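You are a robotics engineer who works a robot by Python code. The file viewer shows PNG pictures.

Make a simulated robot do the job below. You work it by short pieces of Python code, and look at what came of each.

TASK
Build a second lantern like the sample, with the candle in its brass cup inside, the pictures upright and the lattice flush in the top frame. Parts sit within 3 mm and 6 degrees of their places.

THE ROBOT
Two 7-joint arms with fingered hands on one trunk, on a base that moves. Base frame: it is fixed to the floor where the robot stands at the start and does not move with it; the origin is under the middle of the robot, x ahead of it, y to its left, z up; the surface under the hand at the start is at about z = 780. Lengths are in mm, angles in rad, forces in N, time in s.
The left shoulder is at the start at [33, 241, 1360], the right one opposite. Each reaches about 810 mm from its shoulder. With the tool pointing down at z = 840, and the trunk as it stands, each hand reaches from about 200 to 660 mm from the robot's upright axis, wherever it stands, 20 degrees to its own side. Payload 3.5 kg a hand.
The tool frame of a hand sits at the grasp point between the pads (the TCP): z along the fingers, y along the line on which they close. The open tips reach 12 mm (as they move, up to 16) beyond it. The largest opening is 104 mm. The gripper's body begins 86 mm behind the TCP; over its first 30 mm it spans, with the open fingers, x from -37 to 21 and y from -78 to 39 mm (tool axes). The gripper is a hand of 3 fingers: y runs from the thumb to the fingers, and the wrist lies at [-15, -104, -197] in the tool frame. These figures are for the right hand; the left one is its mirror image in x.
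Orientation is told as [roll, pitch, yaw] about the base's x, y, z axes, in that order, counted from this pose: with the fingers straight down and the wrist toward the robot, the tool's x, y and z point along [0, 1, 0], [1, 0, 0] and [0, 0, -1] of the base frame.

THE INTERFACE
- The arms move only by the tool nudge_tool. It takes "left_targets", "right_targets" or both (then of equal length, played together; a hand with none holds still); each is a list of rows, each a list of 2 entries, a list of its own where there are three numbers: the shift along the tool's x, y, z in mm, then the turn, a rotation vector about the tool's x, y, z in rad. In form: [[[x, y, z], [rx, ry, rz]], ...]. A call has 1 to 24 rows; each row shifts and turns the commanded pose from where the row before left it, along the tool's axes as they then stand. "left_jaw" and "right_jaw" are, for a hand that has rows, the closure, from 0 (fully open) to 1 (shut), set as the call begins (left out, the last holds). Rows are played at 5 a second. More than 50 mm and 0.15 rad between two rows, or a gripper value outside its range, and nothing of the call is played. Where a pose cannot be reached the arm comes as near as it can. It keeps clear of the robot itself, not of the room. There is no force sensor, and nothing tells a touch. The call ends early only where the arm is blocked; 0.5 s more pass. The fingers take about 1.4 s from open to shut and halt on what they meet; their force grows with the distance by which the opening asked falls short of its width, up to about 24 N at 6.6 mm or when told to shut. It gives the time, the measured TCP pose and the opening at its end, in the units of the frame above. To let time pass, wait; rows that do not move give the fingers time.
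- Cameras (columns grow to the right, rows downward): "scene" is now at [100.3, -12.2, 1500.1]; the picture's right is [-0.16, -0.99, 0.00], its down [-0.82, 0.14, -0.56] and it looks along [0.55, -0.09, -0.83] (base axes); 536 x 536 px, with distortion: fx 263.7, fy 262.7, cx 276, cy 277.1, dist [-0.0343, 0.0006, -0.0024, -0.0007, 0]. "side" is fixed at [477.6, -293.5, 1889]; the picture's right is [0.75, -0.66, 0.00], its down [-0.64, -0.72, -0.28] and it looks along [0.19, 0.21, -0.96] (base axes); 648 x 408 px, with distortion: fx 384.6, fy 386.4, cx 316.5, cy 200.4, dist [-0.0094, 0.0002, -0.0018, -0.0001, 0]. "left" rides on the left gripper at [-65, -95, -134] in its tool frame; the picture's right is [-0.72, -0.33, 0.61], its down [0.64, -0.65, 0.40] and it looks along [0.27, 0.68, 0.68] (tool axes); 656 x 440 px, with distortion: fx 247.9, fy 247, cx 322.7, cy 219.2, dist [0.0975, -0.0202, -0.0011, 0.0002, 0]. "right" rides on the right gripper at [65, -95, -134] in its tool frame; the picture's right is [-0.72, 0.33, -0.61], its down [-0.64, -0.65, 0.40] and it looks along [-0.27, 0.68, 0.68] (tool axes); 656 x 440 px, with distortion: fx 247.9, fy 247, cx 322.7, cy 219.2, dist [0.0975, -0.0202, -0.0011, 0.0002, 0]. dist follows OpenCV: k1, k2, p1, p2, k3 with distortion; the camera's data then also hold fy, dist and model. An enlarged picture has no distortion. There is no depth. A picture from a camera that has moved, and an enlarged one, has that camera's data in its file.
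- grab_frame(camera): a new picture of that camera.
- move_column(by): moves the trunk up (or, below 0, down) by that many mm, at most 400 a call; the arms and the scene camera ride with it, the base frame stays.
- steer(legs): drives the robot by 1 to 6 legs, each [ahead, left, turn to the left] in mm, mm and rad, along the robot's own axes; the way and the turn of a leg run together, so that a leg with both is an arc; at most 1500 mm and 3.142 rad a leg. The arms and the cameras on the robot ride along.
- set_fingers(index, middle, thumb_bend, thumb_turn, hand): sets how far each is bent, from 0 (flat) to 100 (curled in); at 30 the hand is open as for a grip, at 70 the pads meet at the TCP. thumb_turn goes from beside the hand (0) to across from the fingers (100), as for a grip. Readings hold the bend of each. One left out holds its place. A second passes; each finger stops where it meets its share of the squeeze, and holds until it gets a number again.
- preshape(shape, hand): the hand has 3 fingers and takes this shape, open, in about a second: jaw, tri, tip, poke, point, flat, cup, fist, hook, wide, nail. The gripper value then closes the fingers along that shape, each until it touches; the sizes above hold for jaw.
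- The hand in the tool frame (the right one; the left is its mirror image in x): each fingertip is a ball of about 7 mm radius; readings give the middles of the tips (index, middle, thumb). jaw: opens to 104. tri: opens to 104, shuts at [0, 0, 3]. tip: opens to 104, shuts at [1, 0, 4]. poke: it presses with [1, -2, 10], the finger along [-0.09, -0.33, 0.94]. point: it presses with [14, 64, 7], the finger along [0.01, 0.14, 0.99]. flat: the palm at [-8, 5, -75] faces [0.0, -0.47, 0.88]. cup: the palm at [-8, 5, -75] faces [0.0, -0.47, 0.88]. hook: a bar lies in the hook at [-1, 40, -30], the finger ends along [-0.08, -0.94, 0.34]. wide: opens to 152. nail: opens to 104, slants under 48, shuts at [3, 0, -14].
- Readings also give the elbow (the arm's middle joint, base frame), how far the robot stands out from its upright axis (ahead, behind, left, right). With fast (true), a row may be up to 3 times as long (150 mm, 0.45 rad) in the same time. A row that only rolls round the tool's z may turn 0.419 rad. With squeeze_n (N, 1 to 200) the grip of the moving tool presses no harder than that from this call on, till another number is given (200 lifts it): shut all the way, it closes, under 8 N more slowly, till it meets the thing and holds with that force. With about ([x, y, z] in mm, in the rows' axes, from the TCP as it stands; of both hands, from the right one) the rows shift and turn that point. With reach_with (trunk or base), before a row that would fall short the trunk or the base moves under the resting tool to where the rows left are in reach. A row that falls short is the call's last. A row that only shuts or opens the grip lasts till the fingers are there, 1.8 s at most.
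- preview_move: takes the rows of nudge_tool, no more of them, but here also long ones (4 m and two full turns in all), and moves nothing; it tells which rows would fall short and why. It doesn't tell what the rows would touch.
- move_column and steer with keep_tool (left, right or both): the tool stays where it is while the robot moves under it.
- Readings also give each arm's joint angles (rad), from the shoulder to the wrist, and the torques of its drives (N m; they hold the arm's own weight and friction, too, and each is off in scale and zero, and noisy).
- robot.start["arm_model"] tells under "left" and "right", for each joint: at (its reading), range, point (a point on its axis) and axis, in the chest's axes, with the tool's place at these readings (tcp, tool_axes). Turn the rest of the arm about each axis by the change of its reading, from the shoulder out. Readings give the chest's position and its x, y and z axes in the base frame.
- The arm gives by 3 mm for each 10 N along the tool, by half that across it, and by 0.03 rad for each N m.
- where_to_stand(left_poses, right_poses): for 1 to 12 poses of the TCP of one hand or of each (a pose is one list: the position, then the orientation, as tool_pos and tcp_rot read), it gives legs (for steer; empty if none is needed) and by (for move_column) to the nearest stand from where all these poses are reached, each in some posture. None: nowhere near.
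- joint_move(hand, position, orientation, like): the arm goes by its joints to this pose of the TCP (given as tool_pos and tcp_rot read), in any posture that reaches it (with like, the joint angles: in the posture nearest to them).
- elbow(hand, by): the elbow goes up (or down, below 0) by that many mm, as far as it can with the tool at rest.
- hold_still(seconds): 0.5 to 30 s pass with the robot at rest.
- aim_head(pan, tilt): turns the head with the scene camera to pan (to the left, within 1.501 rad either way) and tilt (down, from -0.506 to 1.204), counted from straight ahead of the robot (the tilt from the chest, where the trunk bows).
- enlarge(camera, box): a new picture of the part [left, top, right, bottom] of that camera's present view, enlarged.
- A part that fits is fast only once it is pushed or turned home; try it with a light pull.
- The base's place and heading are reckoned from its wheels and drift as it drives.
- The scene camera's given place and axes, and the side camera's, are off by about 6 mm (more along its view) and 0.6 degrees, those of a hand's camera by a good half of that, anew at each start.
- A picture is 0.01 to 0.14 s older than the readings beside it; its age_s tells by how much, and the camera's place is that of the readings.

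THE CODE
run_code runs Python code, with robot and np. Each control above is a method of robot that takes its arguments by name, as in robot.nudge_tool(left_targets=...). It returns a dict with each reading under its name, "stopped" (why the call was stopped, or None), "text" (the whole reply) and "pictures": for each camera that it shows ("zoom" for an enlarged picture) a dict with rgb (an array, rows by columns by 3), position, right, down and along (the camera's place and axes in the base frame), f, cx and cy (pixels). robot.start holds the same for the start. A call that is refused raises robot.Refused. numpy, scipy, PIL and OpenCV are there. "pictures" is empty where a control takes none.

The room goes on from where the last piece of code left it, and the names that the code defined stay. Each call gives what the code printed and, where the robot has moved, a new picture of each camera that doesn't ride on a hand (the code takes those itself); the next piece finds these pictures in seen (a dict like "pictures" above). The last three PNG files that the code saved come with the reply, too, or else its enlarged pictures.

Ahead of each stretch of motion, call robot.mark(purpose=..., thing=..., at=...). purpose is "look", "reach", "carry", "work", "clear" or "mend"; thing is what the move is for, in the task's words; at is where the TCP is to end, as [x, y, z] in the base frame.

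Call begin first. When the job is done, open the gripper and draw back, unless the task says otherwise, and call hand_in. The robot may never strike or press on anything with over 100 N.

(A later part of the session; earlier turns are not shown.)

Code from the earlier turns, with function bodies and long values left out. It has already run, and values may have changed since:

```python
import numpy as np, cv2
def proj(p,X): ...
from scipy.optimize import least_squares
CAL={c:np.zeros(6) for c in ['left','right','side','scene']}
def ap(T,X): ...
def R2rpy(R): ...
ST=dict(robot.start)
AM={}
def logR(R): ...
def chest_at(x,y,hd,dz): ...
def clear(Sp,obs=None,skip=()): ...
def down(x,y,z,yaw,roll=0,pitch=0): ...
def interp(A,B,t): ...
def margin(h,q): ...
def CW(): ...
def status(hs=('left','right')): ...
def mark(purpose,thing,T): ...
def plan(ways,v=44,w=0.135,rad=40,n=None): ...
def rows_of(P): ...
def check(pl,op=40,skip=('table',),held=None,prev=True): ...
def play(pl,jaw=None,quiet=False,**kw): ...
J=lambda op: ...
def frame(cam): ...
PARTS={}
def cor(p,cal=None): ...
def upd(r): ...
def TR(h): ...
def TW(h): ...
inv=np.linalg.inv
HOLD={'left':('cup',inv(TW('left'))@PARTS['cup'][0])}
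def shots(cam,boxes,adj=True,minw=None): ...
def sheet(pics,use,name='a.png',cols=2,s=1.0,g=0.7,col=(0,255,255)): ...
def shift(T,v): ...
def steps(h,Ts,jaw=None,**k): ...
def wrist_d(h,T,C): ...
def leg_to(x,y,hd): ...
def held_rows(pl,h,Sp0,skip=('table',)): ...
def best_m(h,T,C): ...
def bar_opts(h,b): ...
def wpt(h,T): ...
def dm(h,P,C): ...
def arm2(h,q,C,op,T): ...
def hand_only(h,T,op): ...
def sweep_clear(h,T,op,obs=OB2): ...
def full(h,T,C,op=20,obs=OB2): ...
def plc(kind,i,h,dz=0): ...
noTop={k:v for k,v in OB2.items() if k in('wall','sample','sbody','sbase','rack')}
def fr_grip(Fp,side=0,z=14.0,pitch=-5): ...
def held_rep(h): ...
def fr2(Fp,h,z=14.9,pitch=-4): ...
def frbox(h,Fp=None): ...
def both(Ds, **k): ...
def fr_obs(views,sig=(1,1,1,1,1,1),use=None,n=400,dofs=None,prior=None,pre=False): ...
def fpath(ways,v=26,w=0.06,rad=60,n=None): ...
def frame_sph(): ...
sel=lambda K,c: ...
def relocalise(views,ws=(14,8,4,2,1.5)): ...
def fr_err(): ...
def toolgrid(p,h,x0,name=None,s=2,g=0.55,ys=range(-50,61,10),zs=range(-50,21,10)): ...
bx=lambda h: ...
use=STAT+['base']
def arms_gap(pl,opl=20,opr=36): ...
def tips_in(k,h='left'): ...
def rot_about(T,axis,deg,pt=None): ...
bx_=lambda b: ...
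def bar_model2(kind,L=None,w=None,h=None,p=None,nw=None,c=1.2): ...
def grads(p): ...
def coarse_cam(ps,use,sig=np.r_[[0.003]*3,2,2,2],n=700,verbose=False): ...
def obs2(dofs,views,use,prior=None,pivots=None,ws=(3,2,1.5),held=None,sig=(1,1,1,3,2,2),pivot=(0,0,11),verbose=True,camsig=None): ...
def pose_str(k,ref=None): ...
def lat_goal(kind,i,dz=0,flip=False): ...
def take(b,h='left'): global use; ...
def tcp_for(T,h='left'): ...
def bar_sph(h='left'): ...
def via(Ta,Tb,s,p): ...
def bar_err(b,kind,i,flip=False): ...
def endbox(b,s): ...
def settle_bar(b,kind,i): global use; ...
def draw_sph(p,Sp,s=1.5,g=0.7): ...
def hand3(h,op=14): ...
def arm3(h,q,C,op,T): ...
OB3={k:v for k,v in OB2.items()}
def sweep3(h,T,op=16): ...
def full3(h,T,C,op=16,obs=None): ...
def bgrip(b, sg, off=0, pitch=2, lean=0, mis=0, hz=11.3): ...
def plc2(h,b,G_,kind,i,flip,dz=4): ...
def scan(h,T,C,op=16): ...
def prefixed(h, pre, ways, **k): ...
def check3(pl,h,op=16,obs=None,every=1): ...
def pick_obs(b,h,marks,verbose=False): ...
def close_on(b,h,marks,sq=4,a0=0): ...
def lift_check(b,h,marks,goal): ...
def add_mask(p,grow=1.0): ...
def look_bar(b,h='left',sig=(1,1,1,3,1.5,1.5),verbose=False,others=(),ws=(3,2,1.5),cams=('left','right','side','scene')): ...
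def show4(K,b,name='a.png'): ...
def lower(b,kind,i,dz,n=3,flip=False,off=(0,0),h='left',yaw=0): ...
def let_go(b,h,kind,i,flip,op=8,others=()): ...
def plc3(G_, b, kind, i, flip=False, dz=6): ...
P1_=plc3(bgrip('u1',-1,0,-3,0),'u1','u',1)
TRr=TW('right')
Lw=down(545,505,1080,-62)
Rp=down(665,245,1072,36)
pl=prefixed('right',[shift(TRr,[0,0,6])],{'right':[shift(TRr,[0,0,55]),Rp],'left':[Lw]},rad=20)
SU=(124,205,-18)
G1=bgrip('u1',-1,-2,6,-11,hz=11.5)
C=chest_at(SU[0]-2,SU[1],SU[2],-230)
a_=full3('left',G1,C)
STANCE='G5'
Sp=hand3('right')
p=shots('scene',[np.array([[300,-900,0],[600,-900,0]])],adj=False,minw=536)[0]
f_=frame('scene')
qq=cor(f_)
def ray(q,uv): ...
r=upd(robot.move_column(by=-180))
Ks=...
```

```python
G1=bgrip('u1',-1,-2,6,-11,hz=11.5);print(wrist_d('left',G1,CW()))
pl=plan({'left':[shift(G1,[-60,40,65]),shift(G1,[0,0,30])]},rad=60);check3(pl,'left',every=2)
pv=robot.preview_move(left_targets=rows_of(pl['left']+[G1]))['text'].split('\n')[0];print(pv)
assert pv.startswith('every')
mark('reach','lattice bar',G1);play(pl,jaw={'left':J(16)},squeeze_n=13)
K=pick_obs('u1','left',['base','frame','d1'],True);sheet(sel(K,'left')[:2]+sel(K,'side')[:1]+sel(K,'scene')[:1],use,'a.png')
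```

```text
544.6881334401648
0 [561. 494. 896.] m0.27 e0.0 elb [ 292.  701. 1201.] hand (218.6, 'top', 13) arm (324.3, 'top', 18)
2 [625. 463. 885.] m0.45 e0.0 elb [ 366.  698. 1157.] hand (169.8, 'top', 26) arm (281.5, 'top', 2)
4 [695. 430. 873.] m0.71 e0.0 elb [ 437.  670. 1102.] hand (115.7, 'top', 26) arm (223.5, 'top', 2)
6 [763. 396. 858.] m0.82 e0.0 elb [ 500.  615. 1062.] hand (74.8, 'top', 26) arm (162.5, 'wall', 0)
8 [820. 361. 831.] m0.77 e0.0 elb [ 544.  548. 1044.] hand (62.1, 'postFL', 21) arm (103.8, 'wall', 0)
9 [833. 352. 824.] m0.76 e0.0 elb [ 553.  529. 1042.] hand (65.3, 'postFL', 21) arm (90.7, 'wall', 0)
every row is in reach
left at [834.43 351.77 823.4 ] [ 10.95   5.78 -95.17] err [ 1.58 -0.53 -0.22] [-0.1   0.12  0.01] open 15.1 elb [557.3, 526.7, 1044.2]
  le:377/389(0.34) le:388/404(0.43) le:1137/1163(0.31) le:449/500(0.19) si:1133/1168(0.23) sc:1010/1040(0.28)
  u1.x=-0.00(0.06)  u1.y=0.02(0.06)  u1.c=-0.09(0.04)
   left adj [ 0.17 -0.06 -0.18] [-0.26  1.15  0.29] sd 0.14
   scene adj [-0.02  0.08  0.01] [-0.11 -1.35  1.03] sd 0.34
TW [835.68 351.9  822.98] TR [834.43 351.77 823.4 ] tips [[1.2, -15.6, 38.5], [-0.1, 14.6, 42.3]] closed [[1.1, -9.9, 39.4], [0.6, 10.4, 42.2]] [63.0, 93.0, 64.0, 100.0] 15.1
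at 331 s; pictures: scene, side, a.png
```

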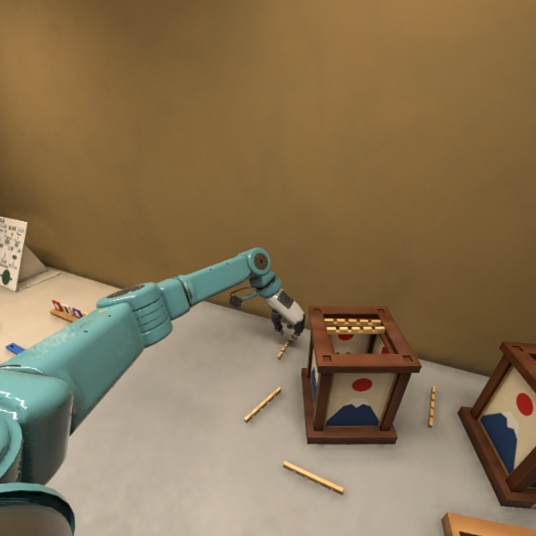

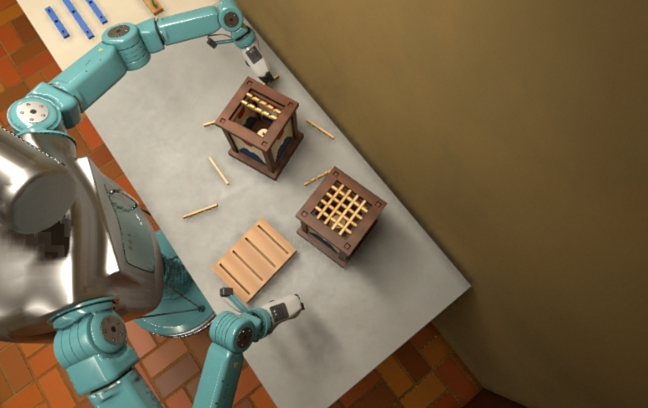

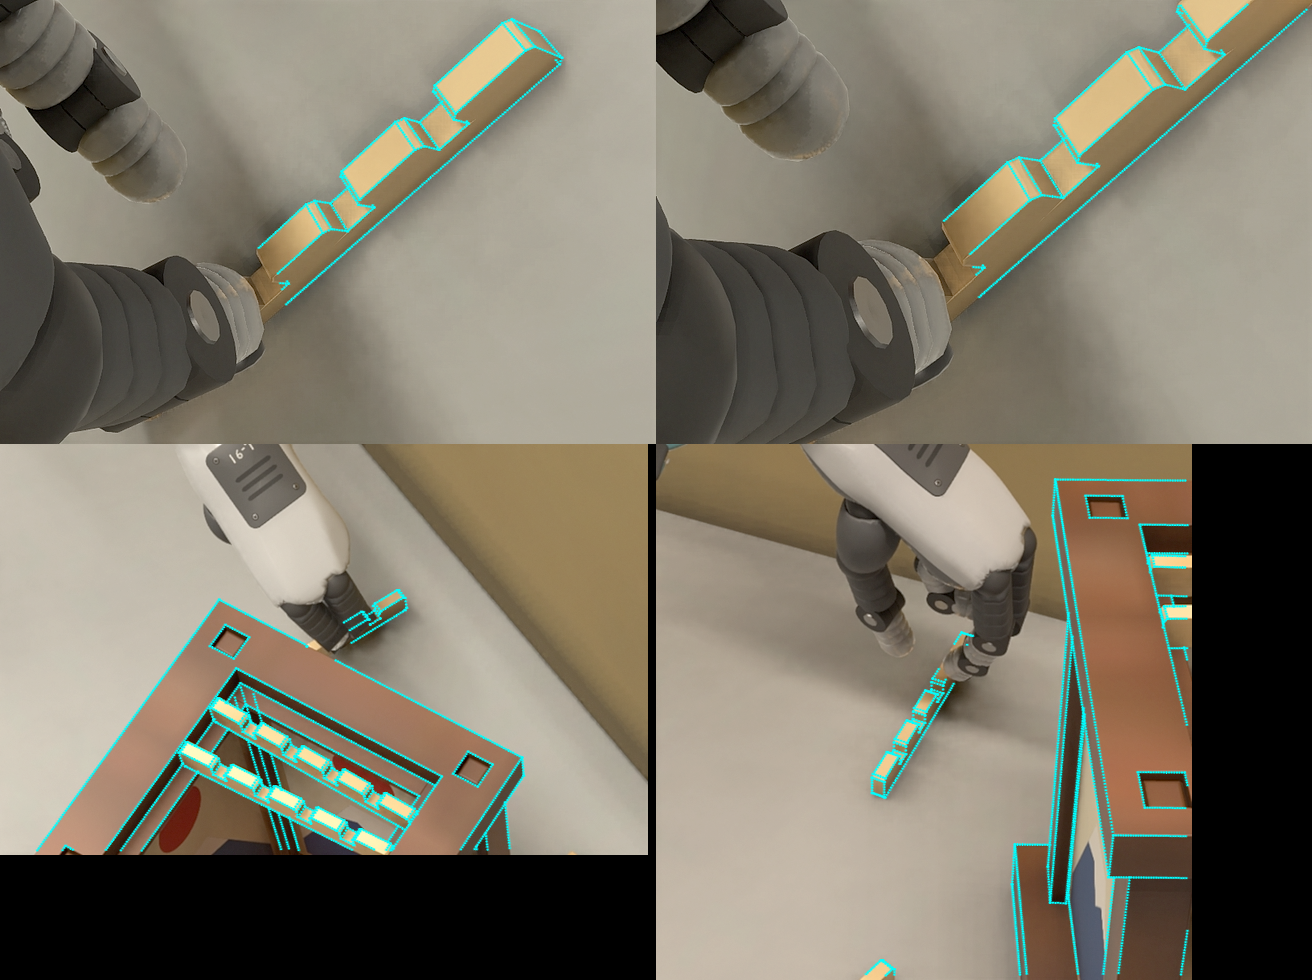

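```python
def down_and_close(b,h,G_,marks,a0,sq=4):
    T0=TW(h);steps(h,[interp(T0,G_,s) for s in (0.35,0.7,0.92,1.0)])
    K=pick_obs(b,h,marks);ct=ap(inv(PARTS[b][0])@TW(h),[[0,9.5,3.8],[0,-11,3]]);sg=np.sign(ct[0,1]);off=ct[:,1].mean()*sg
    print('offset toward the index %.2f, mean height %.2f'%(off,ct[:,2].mean()))
    if -0.9<off<1.3 and ct[:,2].mean()<11.9 and abs(ct[:,0].mean())%22<4: return close_on(b,h,marks,sq=sq,a0=a0),True
    return K,False
G1=bgrip('u1',-1,-0.5,6,-11,hz=11.3)
K,ok=down_and_close('u1','left',G1,['base','frame','d1'],a0=9);print(ok)
sheet(sel(K,'left')[:2]+sel(K,'side')[:1]+sel(K,'scene')[:1],use,'a.png')
```

```text
left at [833.44 353.38 795.  ] [ 11.46   6.07 -95.06] err [-0.9   1.23  1.58] [ 0.14 -0.41  0.16] open 15.6 elb [552.0, 522.8, 1031.0]
TW [834.94 353.53 793.21] TR [833.44 353.38 795.  ] tips [[0.7, -12.9, 8.5], [-0.9, 16.3, 12.6]] closed [[0.3, -8.2, 9.6], [-0.3, 12.1, 12.4]] [64.0, 93.0, 64.0, 100.0] 15.6
offset toward the index -1.93, mean height 11.03
False
at 333 s; pictures: scene, side, a.png
```

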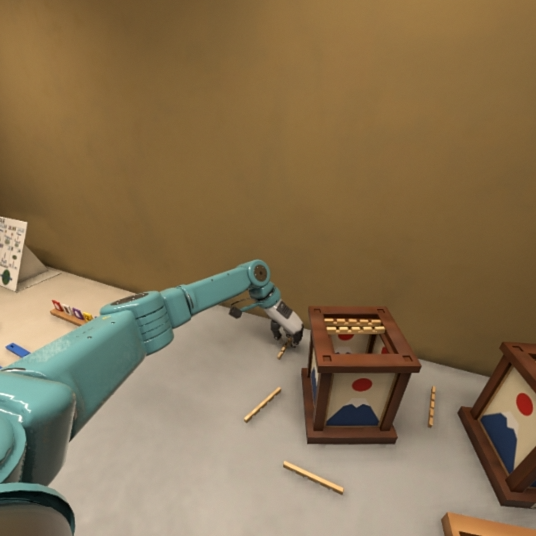

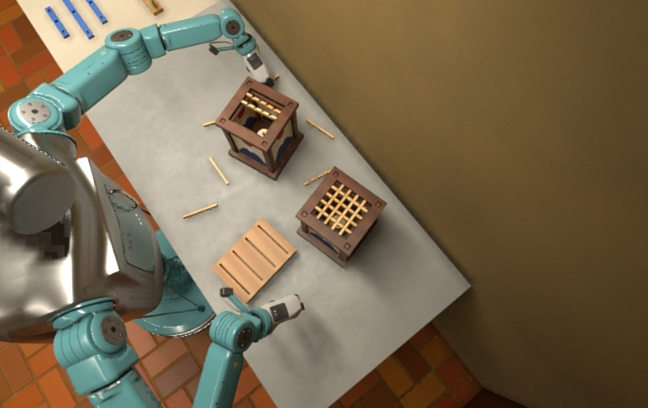

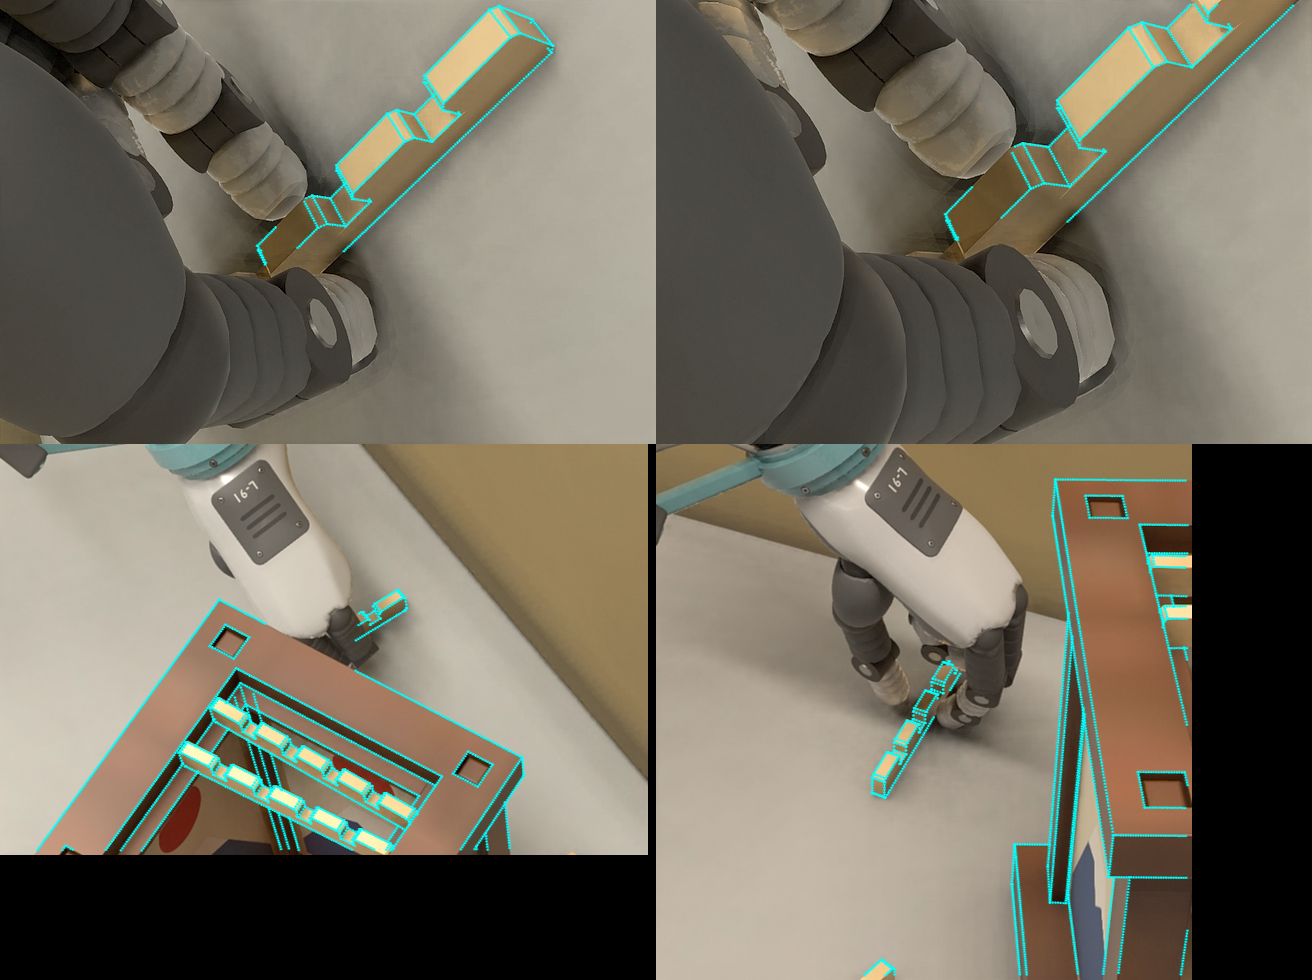

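```python
def centre_and_close(b,h,marks,a0,sq=4,hz=11.3,x=None,want=0.3):
    ct=ap(inv(PARTS[b][0])@TW(h),[[0,9.5,3.8],[0,-11,3]]);sg=np.sign(ct[0,1]);m=ct.mean(0)
    v=[0 if x is None else x-m[0],sg*want-m[1],hz-m[2]];steps(h,[shift(TW(h),PARTS[b][0][:3,:3]@v)])
    K=pick_obs(b,h,marks);ct=ap(inv(PARTS[b][0])@TW(h),[[0,9.5,3.8],[0,-11,3]]);off=ct[:,1].mean()*sg
    print('offset toward the index %.2f, mean height %.2f'%(off,ct[:,2].mean()))
    if -0.9<off<1.3 and ct[:,2].mean()<11.9: return close_on(b,h,marks,sq=sq,a0=a0),True
    return K,False
K,ok=centre_and_close('u1','left',['base','frame','d1'],a0=9,hz=11.2);print(ok)
sheet(sel(K,'left')[:2]+sel(K,'scene')[:1],use,'a.png')
```

```text
left at [833.41 350.18 793.4 ] [ 11.35   6.07 -95.06] err [-1.28 -1.13  0.02] [0.3  0.05 0.05] open 15.9 elb [551.3, 525.0, 1031.5]
TW [834.34 351.71 793.09] TR [833.41 350.18 793.4 ] tips [[0.3, -14.8, 8.3], [-1.3, 14.4, 12.4]] closed [[-0.0, -10.1, 9.5], [-0.7, 10.2, 12.3]] [64.0, 93.0, 64.0, 100.0] 15.9
offset toward the index -0.09, mean height 10.91
left opening 2.7 tips [[-1.0, 8.7, 4.0], [8.6, -4.2, -51.3], [0.7, -7.9, 3.0]] bend [68.0, 95.0, 70.0, 100.0] t 334.5
u1 at [-0.18  1.26  0.41] rpy [14.02  0.22 -0.79] [[-0.7, -7.5, 11.5], [0.2, 9.2, 10.4]]
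True
at 334 s; pictures: scene, side, a.png
```

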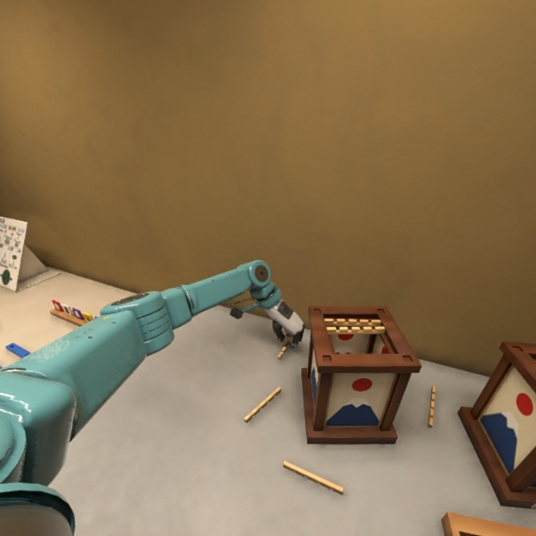

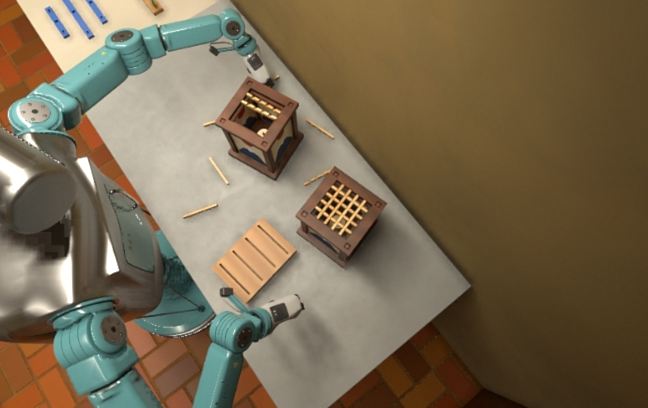

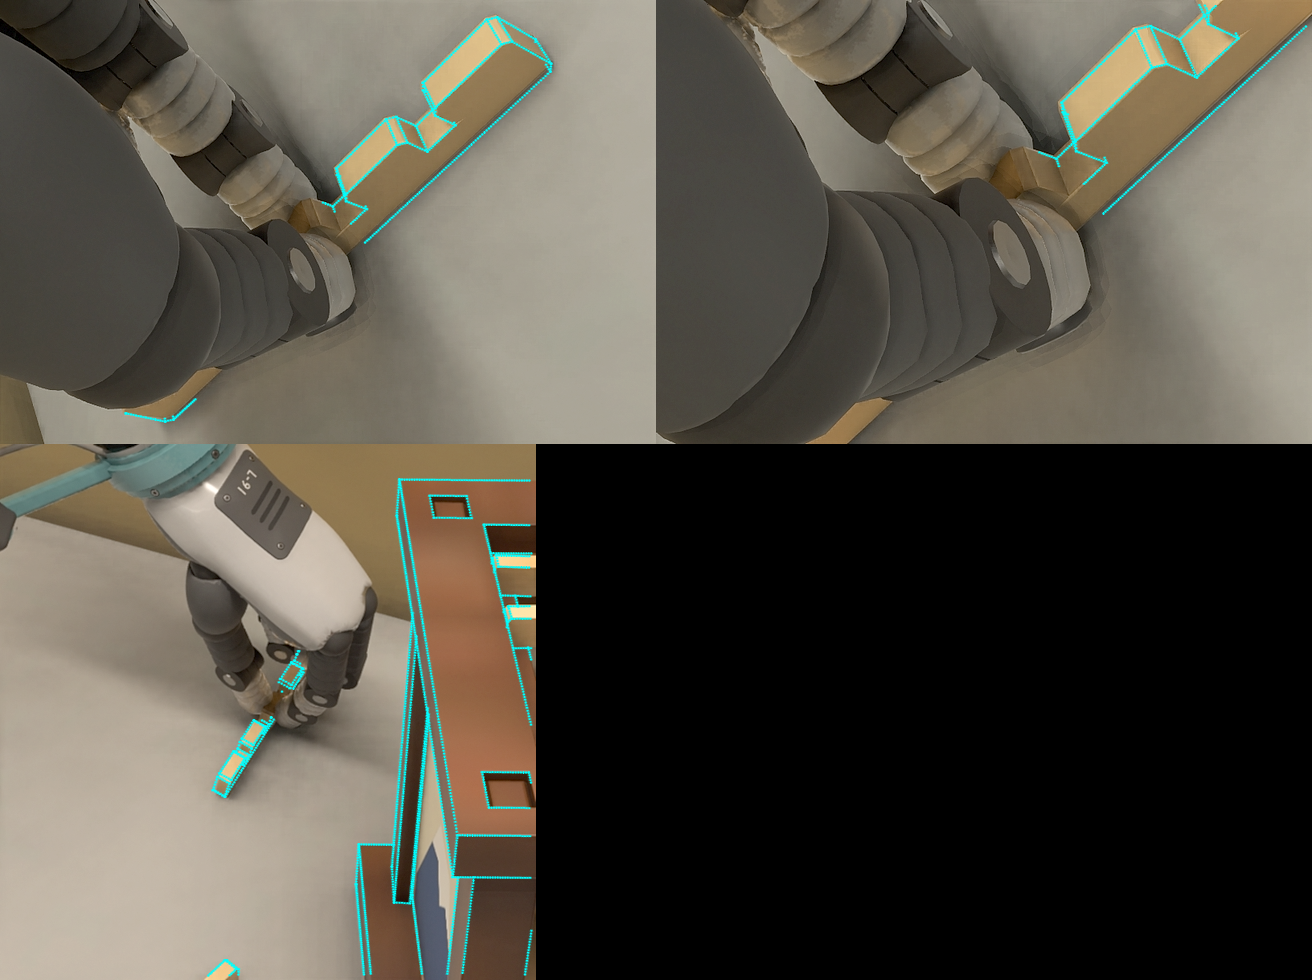

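```python
P=PARTS['u1'][0];PARTS['u1'][0]=rot_about(P,P[:3,0],-3.5,ap(P,[0,0,11]))
take('u1');T0=TW('left');Tg=tcp_for(lat_goal('u',1,22));print(Tg[:3,3],np.degrees(R2rpy(Tg[:3,:3])))
pl=prefixed('left',[shift(T0,[0,0,5])],{'left':[shift(T0,[-5,5,60]),via(T0,Tg,0.4,[790,340,1030]),via(T0,Tg,0.85,[715,215,1042]),Tg]},v=40,rad=45)
check3(pl,'left',op=4,every=2);held_rows(pl,'left',bar_sph())
pv=robot.preview_move(left_targets=rows_of(pl['left']))['text'].split('\n')[0];print(pv)
```

```text
[ 687.92  177.93 1014.1 ] [11.19 -4.72 20.06]
0 [834. 352. 799.] m0.81 e0.0 elb [ 552.  522. 1033.] hand (66.2, 'postFL', 21) arm (91.1, 'wall', 0)
2 [829. 356. 849.] m0.75 e0.0 elb [ 549.  542. 1051.] hand (64.8, 'postFL', 21) arm (97.1, 'wall', 0)
4 [816. 351. 913.] m0.80 e0.0 elb [ 535.  575. 1074.] hand (44.8, 'top', 21) arm (131.1, 'wall', 0)
6 [803. 346. 970.] m0.77 e0.0 elb [ 528.  589. 1095.] hand (51.3, 'top', 14) arm (165.0, 'wall', 0)
8 [ 790.  337. 1022.] m0.65 e0.0 elb [ 532.  587. 1114.] hand (62.7, 'top', 9) arm (196.8, 'wall', 0)
10 [ 769.  305. 1033.] m0.50 e0.0 elb [ 546.  566. 1121.] hand (40.0, 'top', 0) arm (207.5, 'top', 2)
12 [ 747.  269. 1037.] m0.29 e0.0 elb [ 566.  528. 1130.] hand (33.6, 'top', 0) arm (196.0, 'top', 2)
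14 [ 726.  233. 1040.] m0.09 e0.0 elb [ 582.  478. 1145.] hand (36.8, 'top', 0) arm (183.6, 'top', 6)
16 [ 703.  199. 1030.] m0.02 e0.0 elb [ 585.  429. 1183.] hand (26.1, 'top', 0) arm (178.6, 'top', 7)
18 [ 688.  178. 1014.] m0.02 e0.0 elb [ 581.  395. 1202.] hand (10.3, 'top', 0) arm (174.3, 'top', 7)
49:wall 50:wall 54:wall 61:wall 65:postFL 55:postFL 38:top 27:top 24:top 24:top 25:top 27:top 29:top 31:top 33:top 32:top 24:top 14:top 9:top
every row is in reach
at 334 s; pictures: scene, side
```

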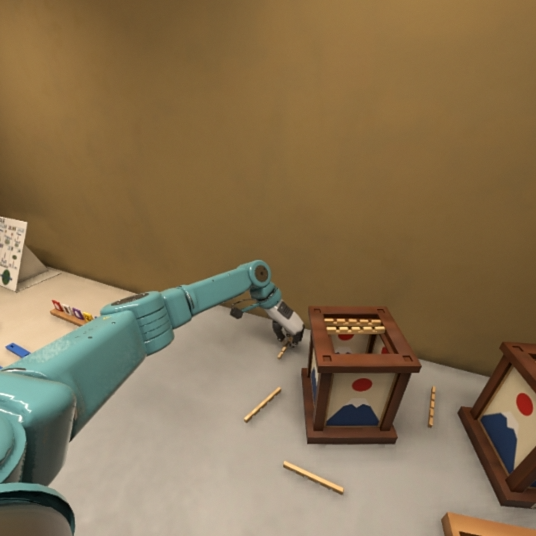

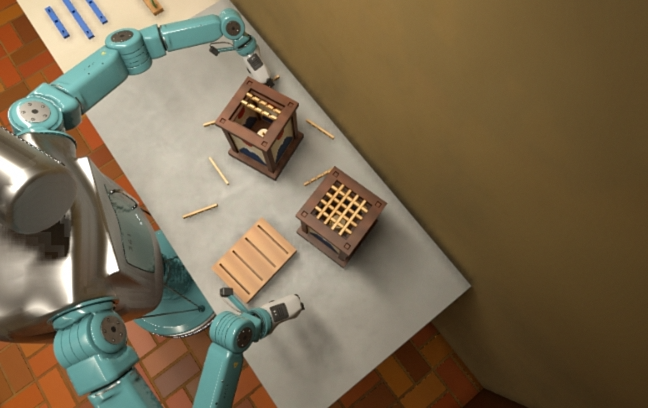

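```python
mark('carry','lattice bar',tcp_for(lat_goal('u',1,6)));M_0=HOLD['left'][1].copy()
play(pl);print(ST['left_joint angles'],margin('left',np.array(ST['left_joint angles'])))
K=look_bar('u1','left',sig=(1,1,1,4,2,3),verbose=True,others=['u4','u2'],cams=('left','side','scene'));bar_err('u1','u',1);bar_err('u4','u',2,True);dM=inv(M_0)@HOLD['left'][1];print('change in hand',dM[:3,3],np.degrees(logR(dM[:3,:3])),tips_in('u1'));show4(K,'u1')
```

```text
left at [ 687.51  176.76 1012.81] [11.57 -4.58 19.82] err [-0.41 -1.17 -1.29] [ 0.31  0.26 -0.21] open 0.8 elb [582.8, 393.6, 1195.6]
[2.014, 0.363, -1.634, 1.717, 1.178, -2.009, 1.813] -0.0018699999999998163
  coarse u1 [-0.23  0.15  0.1  -3.75 -0.61  1.87] score 0.290 from 0.206
  le:1109/1196(0.24) le:1863/1912(0.32) le:1284/1428(0.22) le:696/834(0.20) si:1208/1225(0.26) sc:1378/1441(0.36) sc:1606/1645(0.25)
  u1.x=0.21(0.06)  u1.y=0.05(0.05)  u1.z=-0.45(0.06)  u1.a=-0.64(0.10)  u1.b=-0.74(0.13)  u1.c=-0.48(0.09)  frame.x=0.02(0.03)  frame.y=-0.00(0.03)  frame.c=0.04(0.02)  u4.x=0.36(0.04)  u4.y=-0.10(0.05)  u4.c=-0.13(0.06)  u2.x=0.04(0.04)  u2.y=0.18(0.04)  u2.c=0.12(0.05)
   left adj [-0.02 -0.15  0.2 ] [ 0.47 -0.9   0.24] sd 0.07
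   scene adj [ 0.08  0.04 -0.08] [ 0.1  -0.18  1.53] sd 0.23
u1 vs slot: bottom centre [-2.27 -0.11 21.36] rpy [-4.14 -0.29  0.99] ends [[-55.86, -1.03, 21.09], [51.32, 0.82, 21.63]]
u4 vs slot: bottom centre [-0.03 -0.38  0.  ] rpy [0.   0.   1.38] ends [[-53.61, -1.67, 0.0], [53.55, 0.91, 0.0]]
change in hand [-0.26 -0.83 -0.42] [-4.26  0.23  1.37] [[-0.6, -7.5, 10.9], [-0.6, 8.8, 11.1]]
at 339 s; pictures: scene, side, a.png
```

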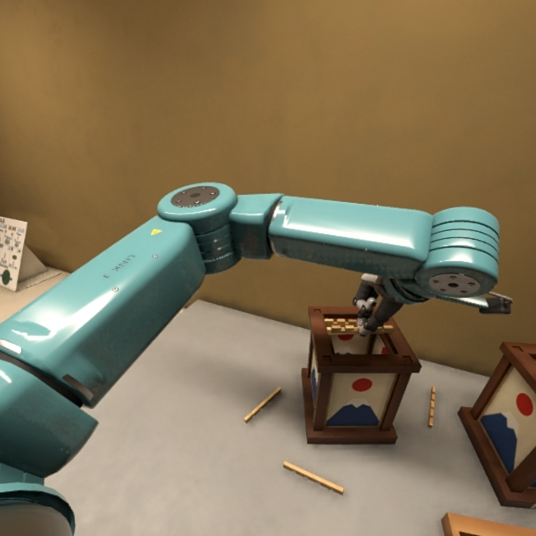

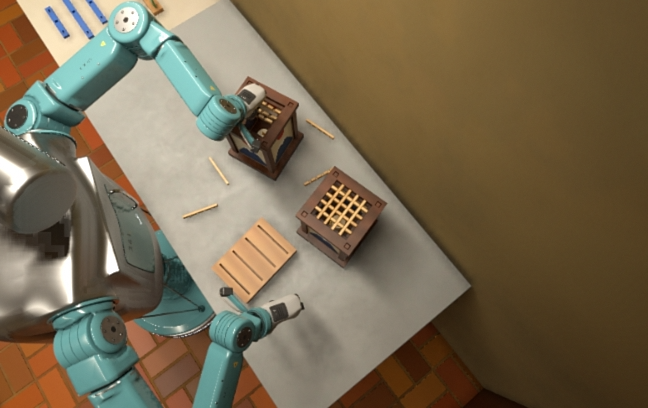

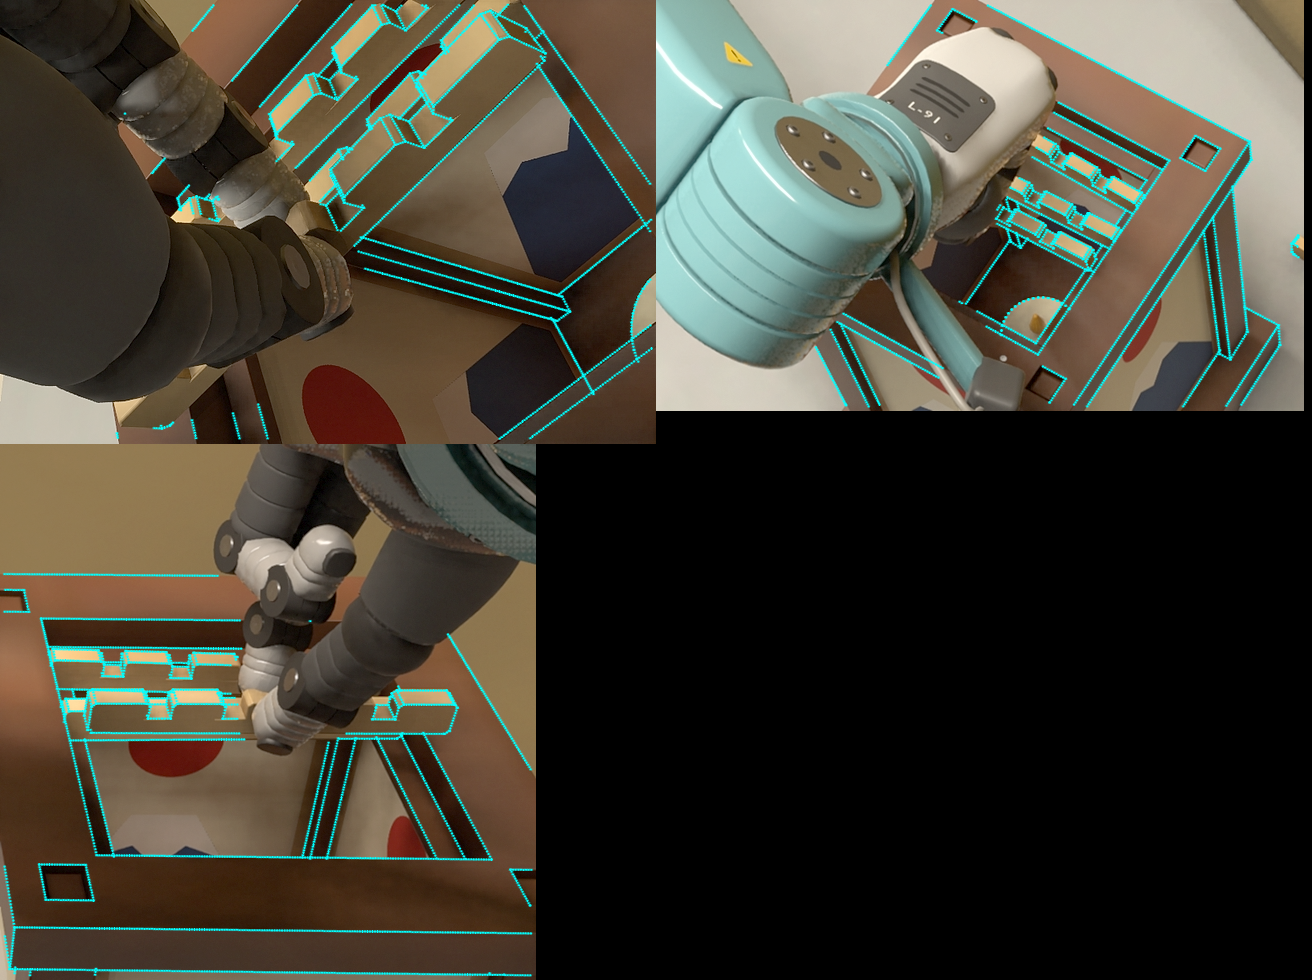

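```python
CAMS=('left','side','scene')
lower('u1','u',1,14,n=2,off=(0,-0.4),yaw=1.2);print(ST['left_joint angles'])
K=look_bar('u1','left',sig=(1,1,1,2,1.5,2),cams=CAMS);M=bar_err('u1','u',1);print(tips_in('u1'))
if abs(M[0,3])<0.9:
    lower('u1','u',1,6.3,n=3,off=(M[0,3]*0.4,-0.4+0.3*(M[1,3]+0.4)),yaw=1.2)
    K=look_bar('u1','left',sig=(1,1,1,2,2.5,2),cams=CAMS,others=['u4']);M=bar_err('u1','u',1);bar_err('u4','u',2,True)
show4(K,'u1')
```

```text
left at [ 686.01  177.57 1006.11] [11.17 -0.46 20.28] err [-2.5  -0.76 -0.54] [-0.34 -0.11  0.36] open 0.8 elb [578.4, 403.1, 1210.5]
[2.049, 0.382, -1.698, 1.695, 1.269, -1.916, 1.817]
u1 vs slot: bottom centre [ 0.37  1.31 14.84] rpy [0.   0.14 1.87] ends [[-53.2, -0.44, 14.97], [53.94, 3.05, 14.71]]
[[-0.8, -7.6, 10.8], [-0.6, 8.7, 11.0]]
left at [687.82 178.36 996.41] [11.46 -0.57 19.59] err [-0.26  0.04 -2.42] [ 0.28  0.02 -0.04] open 1.4 elb [577.1, 402.1, 1223.4]
u1 vs slot: bottom centre [-0.43 -0.08  5.45] rpy [ 0.47 -0.43 -0.66] ends [[-54.02, 0.53, 5.04], [53.17, -0.69, 5.85]]
u4 vs slot: bottom centre [ 0.02 -0.56  0.  ] rpy [0.   0.   1.34] ends [[-53.57, -1.82, 0.0], [53.6, 0.69, 0.0]]
at 341 s; pictures: scene, side, a.png
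```

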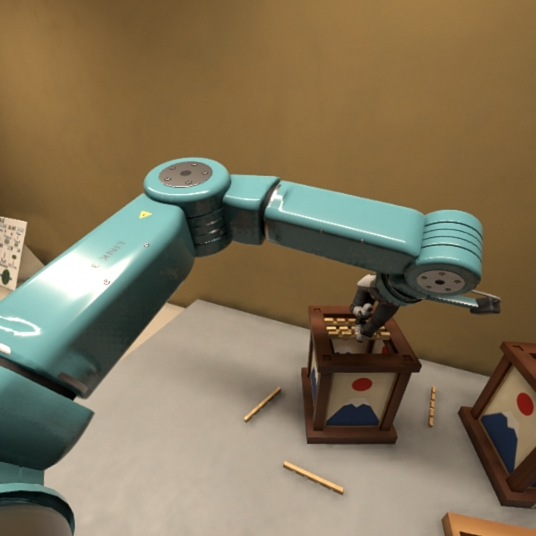

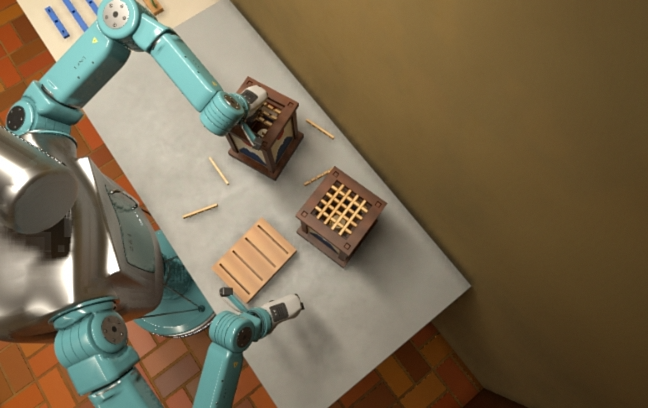

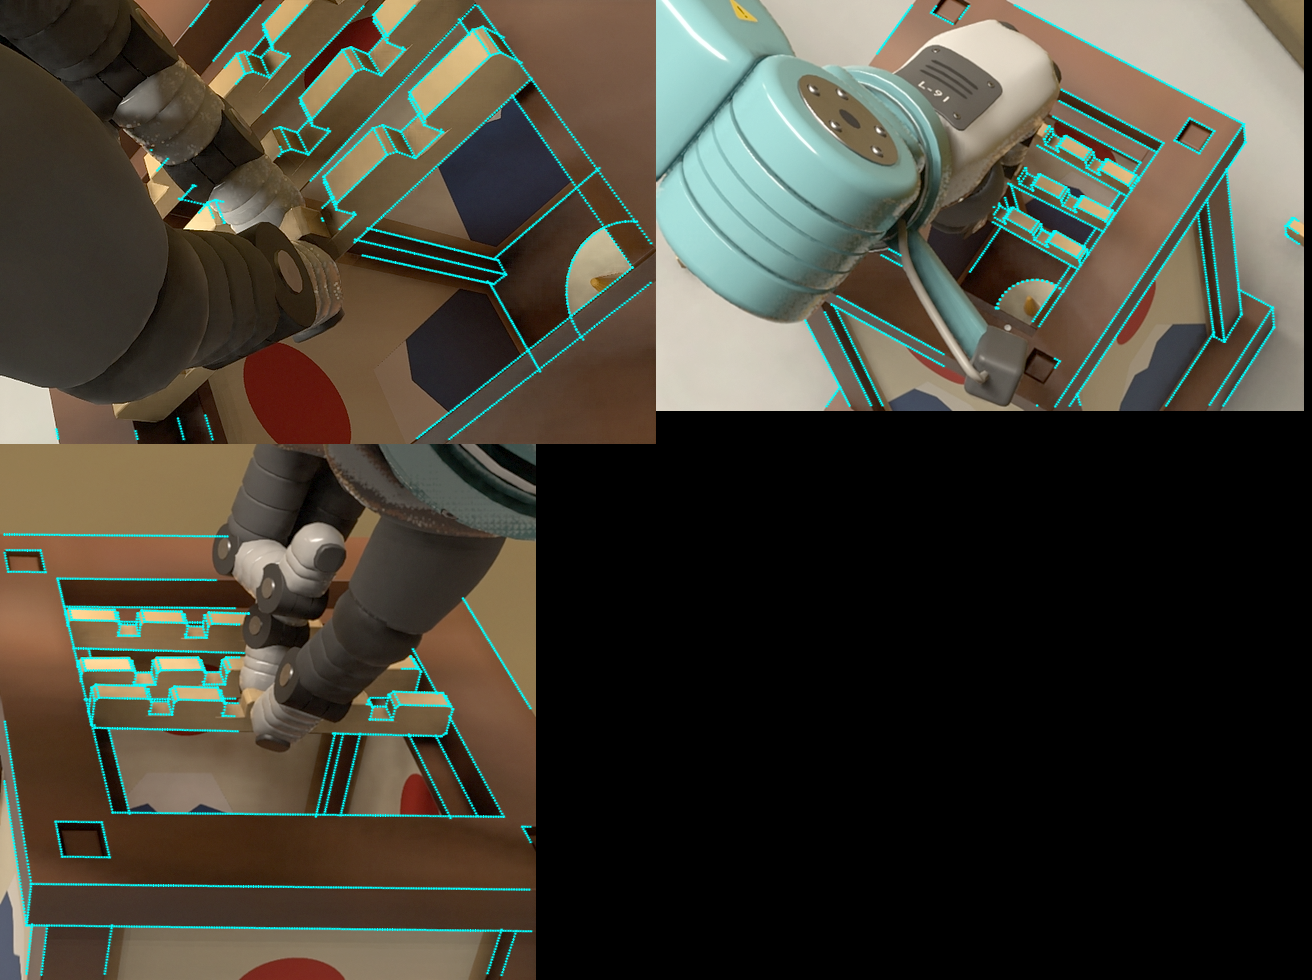

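```python
Rg=lat_goal('u',1)[:3,:3];T0=TW('left');steps('left',[shift(rot_about(T0,[0,0,1],1.4),Rg@[0.3,-0.1,0.4])])
K=look_bar('u1','left',sig=(1,1,1,2,2,2),cams=CAMS);M=bar_err('u1','u',1);yw=np.degrees(np.arctan2(M[1,0],M[0,0]))
if -1.1<M[1,3]<0.4 and -0.3<yw<2.3 and M[2,3]>4.8:
    _lb=look_bar
    K=let_go('u1','left','u',1,False,others=['u4']);bar_err('u4','u',2,True)
show4(K,'u1')
```

```text
left at [687.62 178.26 998.41] [11.4  -0.63 20.74] err [-0.78  0.45  0.26] [-0.08 -0.12 -0.02] open 1.4 elb [576.8, 397.5, 1225.1]
u1 vs slot: bottom centre [-0.37  0.07  6.47] rpy [ 2.39 -1.42 -0.1 ] ends [[-53.95, 0.17, 5.14], [53.21, -0.02, 7.8]]
[[-0.9, 10.6, 4.0], [8.6, -4.1, -49.5], [0.1, -12.6, 3.7]] [66.0, 94.0, 68.0, 100.0] 6.5 342.7
u1 vs slot: bottom centre [-0.23  0.09  0.09] rpy [-0.83  0.1  -0.11] ends [[-53.82, 0.2, 0.19], [53.37, -0.01, -0.0]]
[[-0.7, -10.1, 16.6], [-1.0, 13.1, 17.2]]
u4 vs slot: bottom centre [ 0.03 -0.61  0.  ] rpy [0.   0.   1.24] ends [[-53.55, -1.76, 0.0], [53.62, 0.55, 0.0]]
at 343 s; pictures: scene, side, a.png
```

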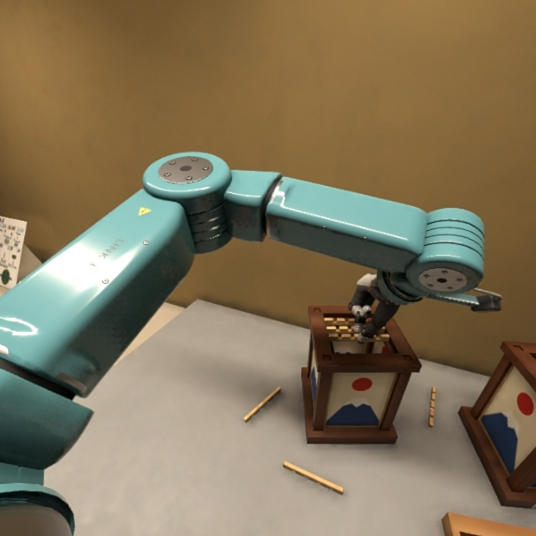

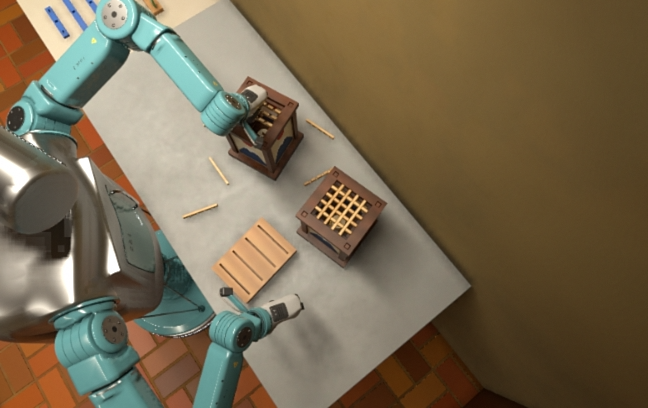

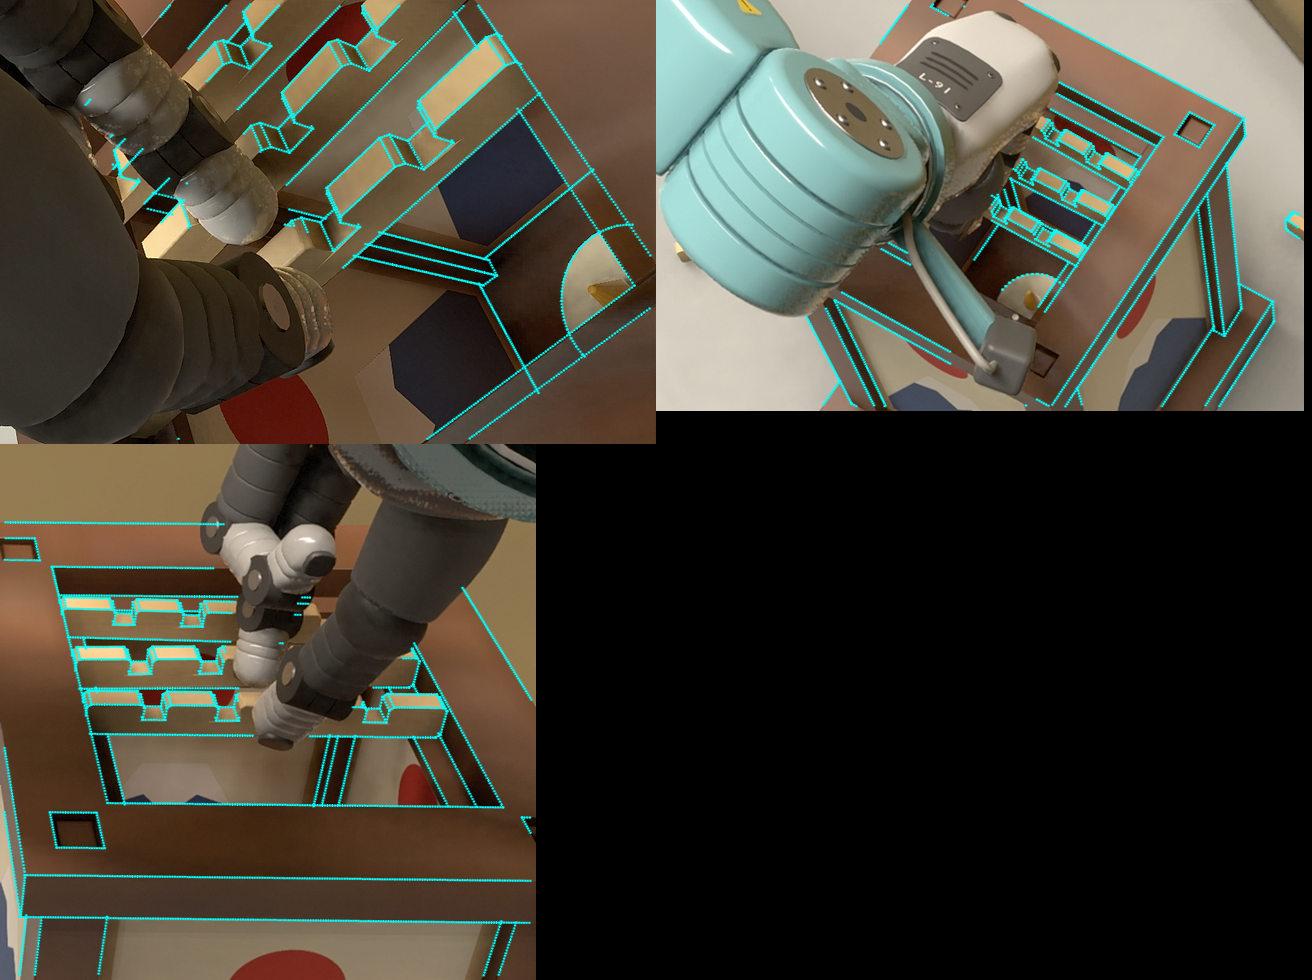

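```python
settle_bar('u1','u',1)
SL_=(98,-135,-34)
best=[]
for off in (0,3,20,24):
  for pitch in (5,8,11):
    for lean in (8,12,16,20):
      for mis in (0,4,8):
        c=sweep3('left',bgrip('u3',-1,off,pitch,lean,mis));best.append((off,pitch,lean,mis,c))
for off in (0,3,20,24): print([b for b in sorted(best,key=lambda b:-b[4][0]) if b[0]==off][:5])
C=chest_at(SL_[0]-7,SL_[1]+5,SL_[2],-230)
for G_ in (bgrip('u3',-1,3,8,16,6),bgrip('u3',-1,22,7,12,3)): print(wrist_d('left',G_,C),scan('left',G_,C))
```

```text
[(0, 5, 20, 0, (10.5, 'sample', 13)), (0, 5, 20, 8, (10.4, 'sample', 13)), (0, 5, 20, 4, (10.2, 'sample', 13)), (0, 5, 16, 8, (9.8, 'top', 35)), (0, 8, 16, 0, (9.0, 'sample', 13))]
[(3, 5, 20, 8, (11.1, 'sample', 13)), (3, 5, 20, 0, (10.6, 'sample', 13)), (3, 5, 20, 4, (10.6, 'sample', 13)), (3, 5, 16, 8, (10.4, 'sample', 13)), (3, 5, 16, 4, (9.3, 'top', 35))]
[(20, 5, 20, 8, (16.5, 'sbase', 11)), (20, 5, 16, 8, (15.9, 'sbase', 11)), (20, 8, 20, 8, (15.3, 'sbase', 11)), (20, 5, 20, 4, (14.9, 'wall', 34)), (20, 5, 16, 4, (14.8, 'sbase', 11))]
[(24, 5, 16, 8, (18.4, 'sbase', 11)), (24, 8, 16, 8, (17.3, 'sbase', 11)), (24, 5, 16, 4, (17.1, 'sbase', 11)), (24, 8, 12, 8, (16.7, 'sbase', 11)), (24, 5, 20, 8, (16.5, 'wall', 34))]
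542.7339474635357 z1125,y115:m0.0,c25 z1109,y127:m0.3,c19 z1092,y135:m0.5,c11 z1075,y139:m0.6,c5 z1058,y140:m0.6,c-1 z1038,y138:m0.5,c-10 z1025,y134:m0.4,c-22 z1004,y124:m0.2,c-34 z983,y107:m0.1,c-39
550.6903532160844 z1117,y110:m0.1,c26 z1101,y120:m0.3,c19 z1085,y127:m0.5,c13 z1069,y130:m0.6,c5 z1052,y130:m0.6,c-1 z1039,y128:m0.4,c-13 z1020,y121:m0.3,c-22 z1001,y109:m0.2,c-35 z984,y91:m0.1,c-34 z972,y69:m0.0,c-19
at 343 s; pictures: none, as the robot has not moved
```

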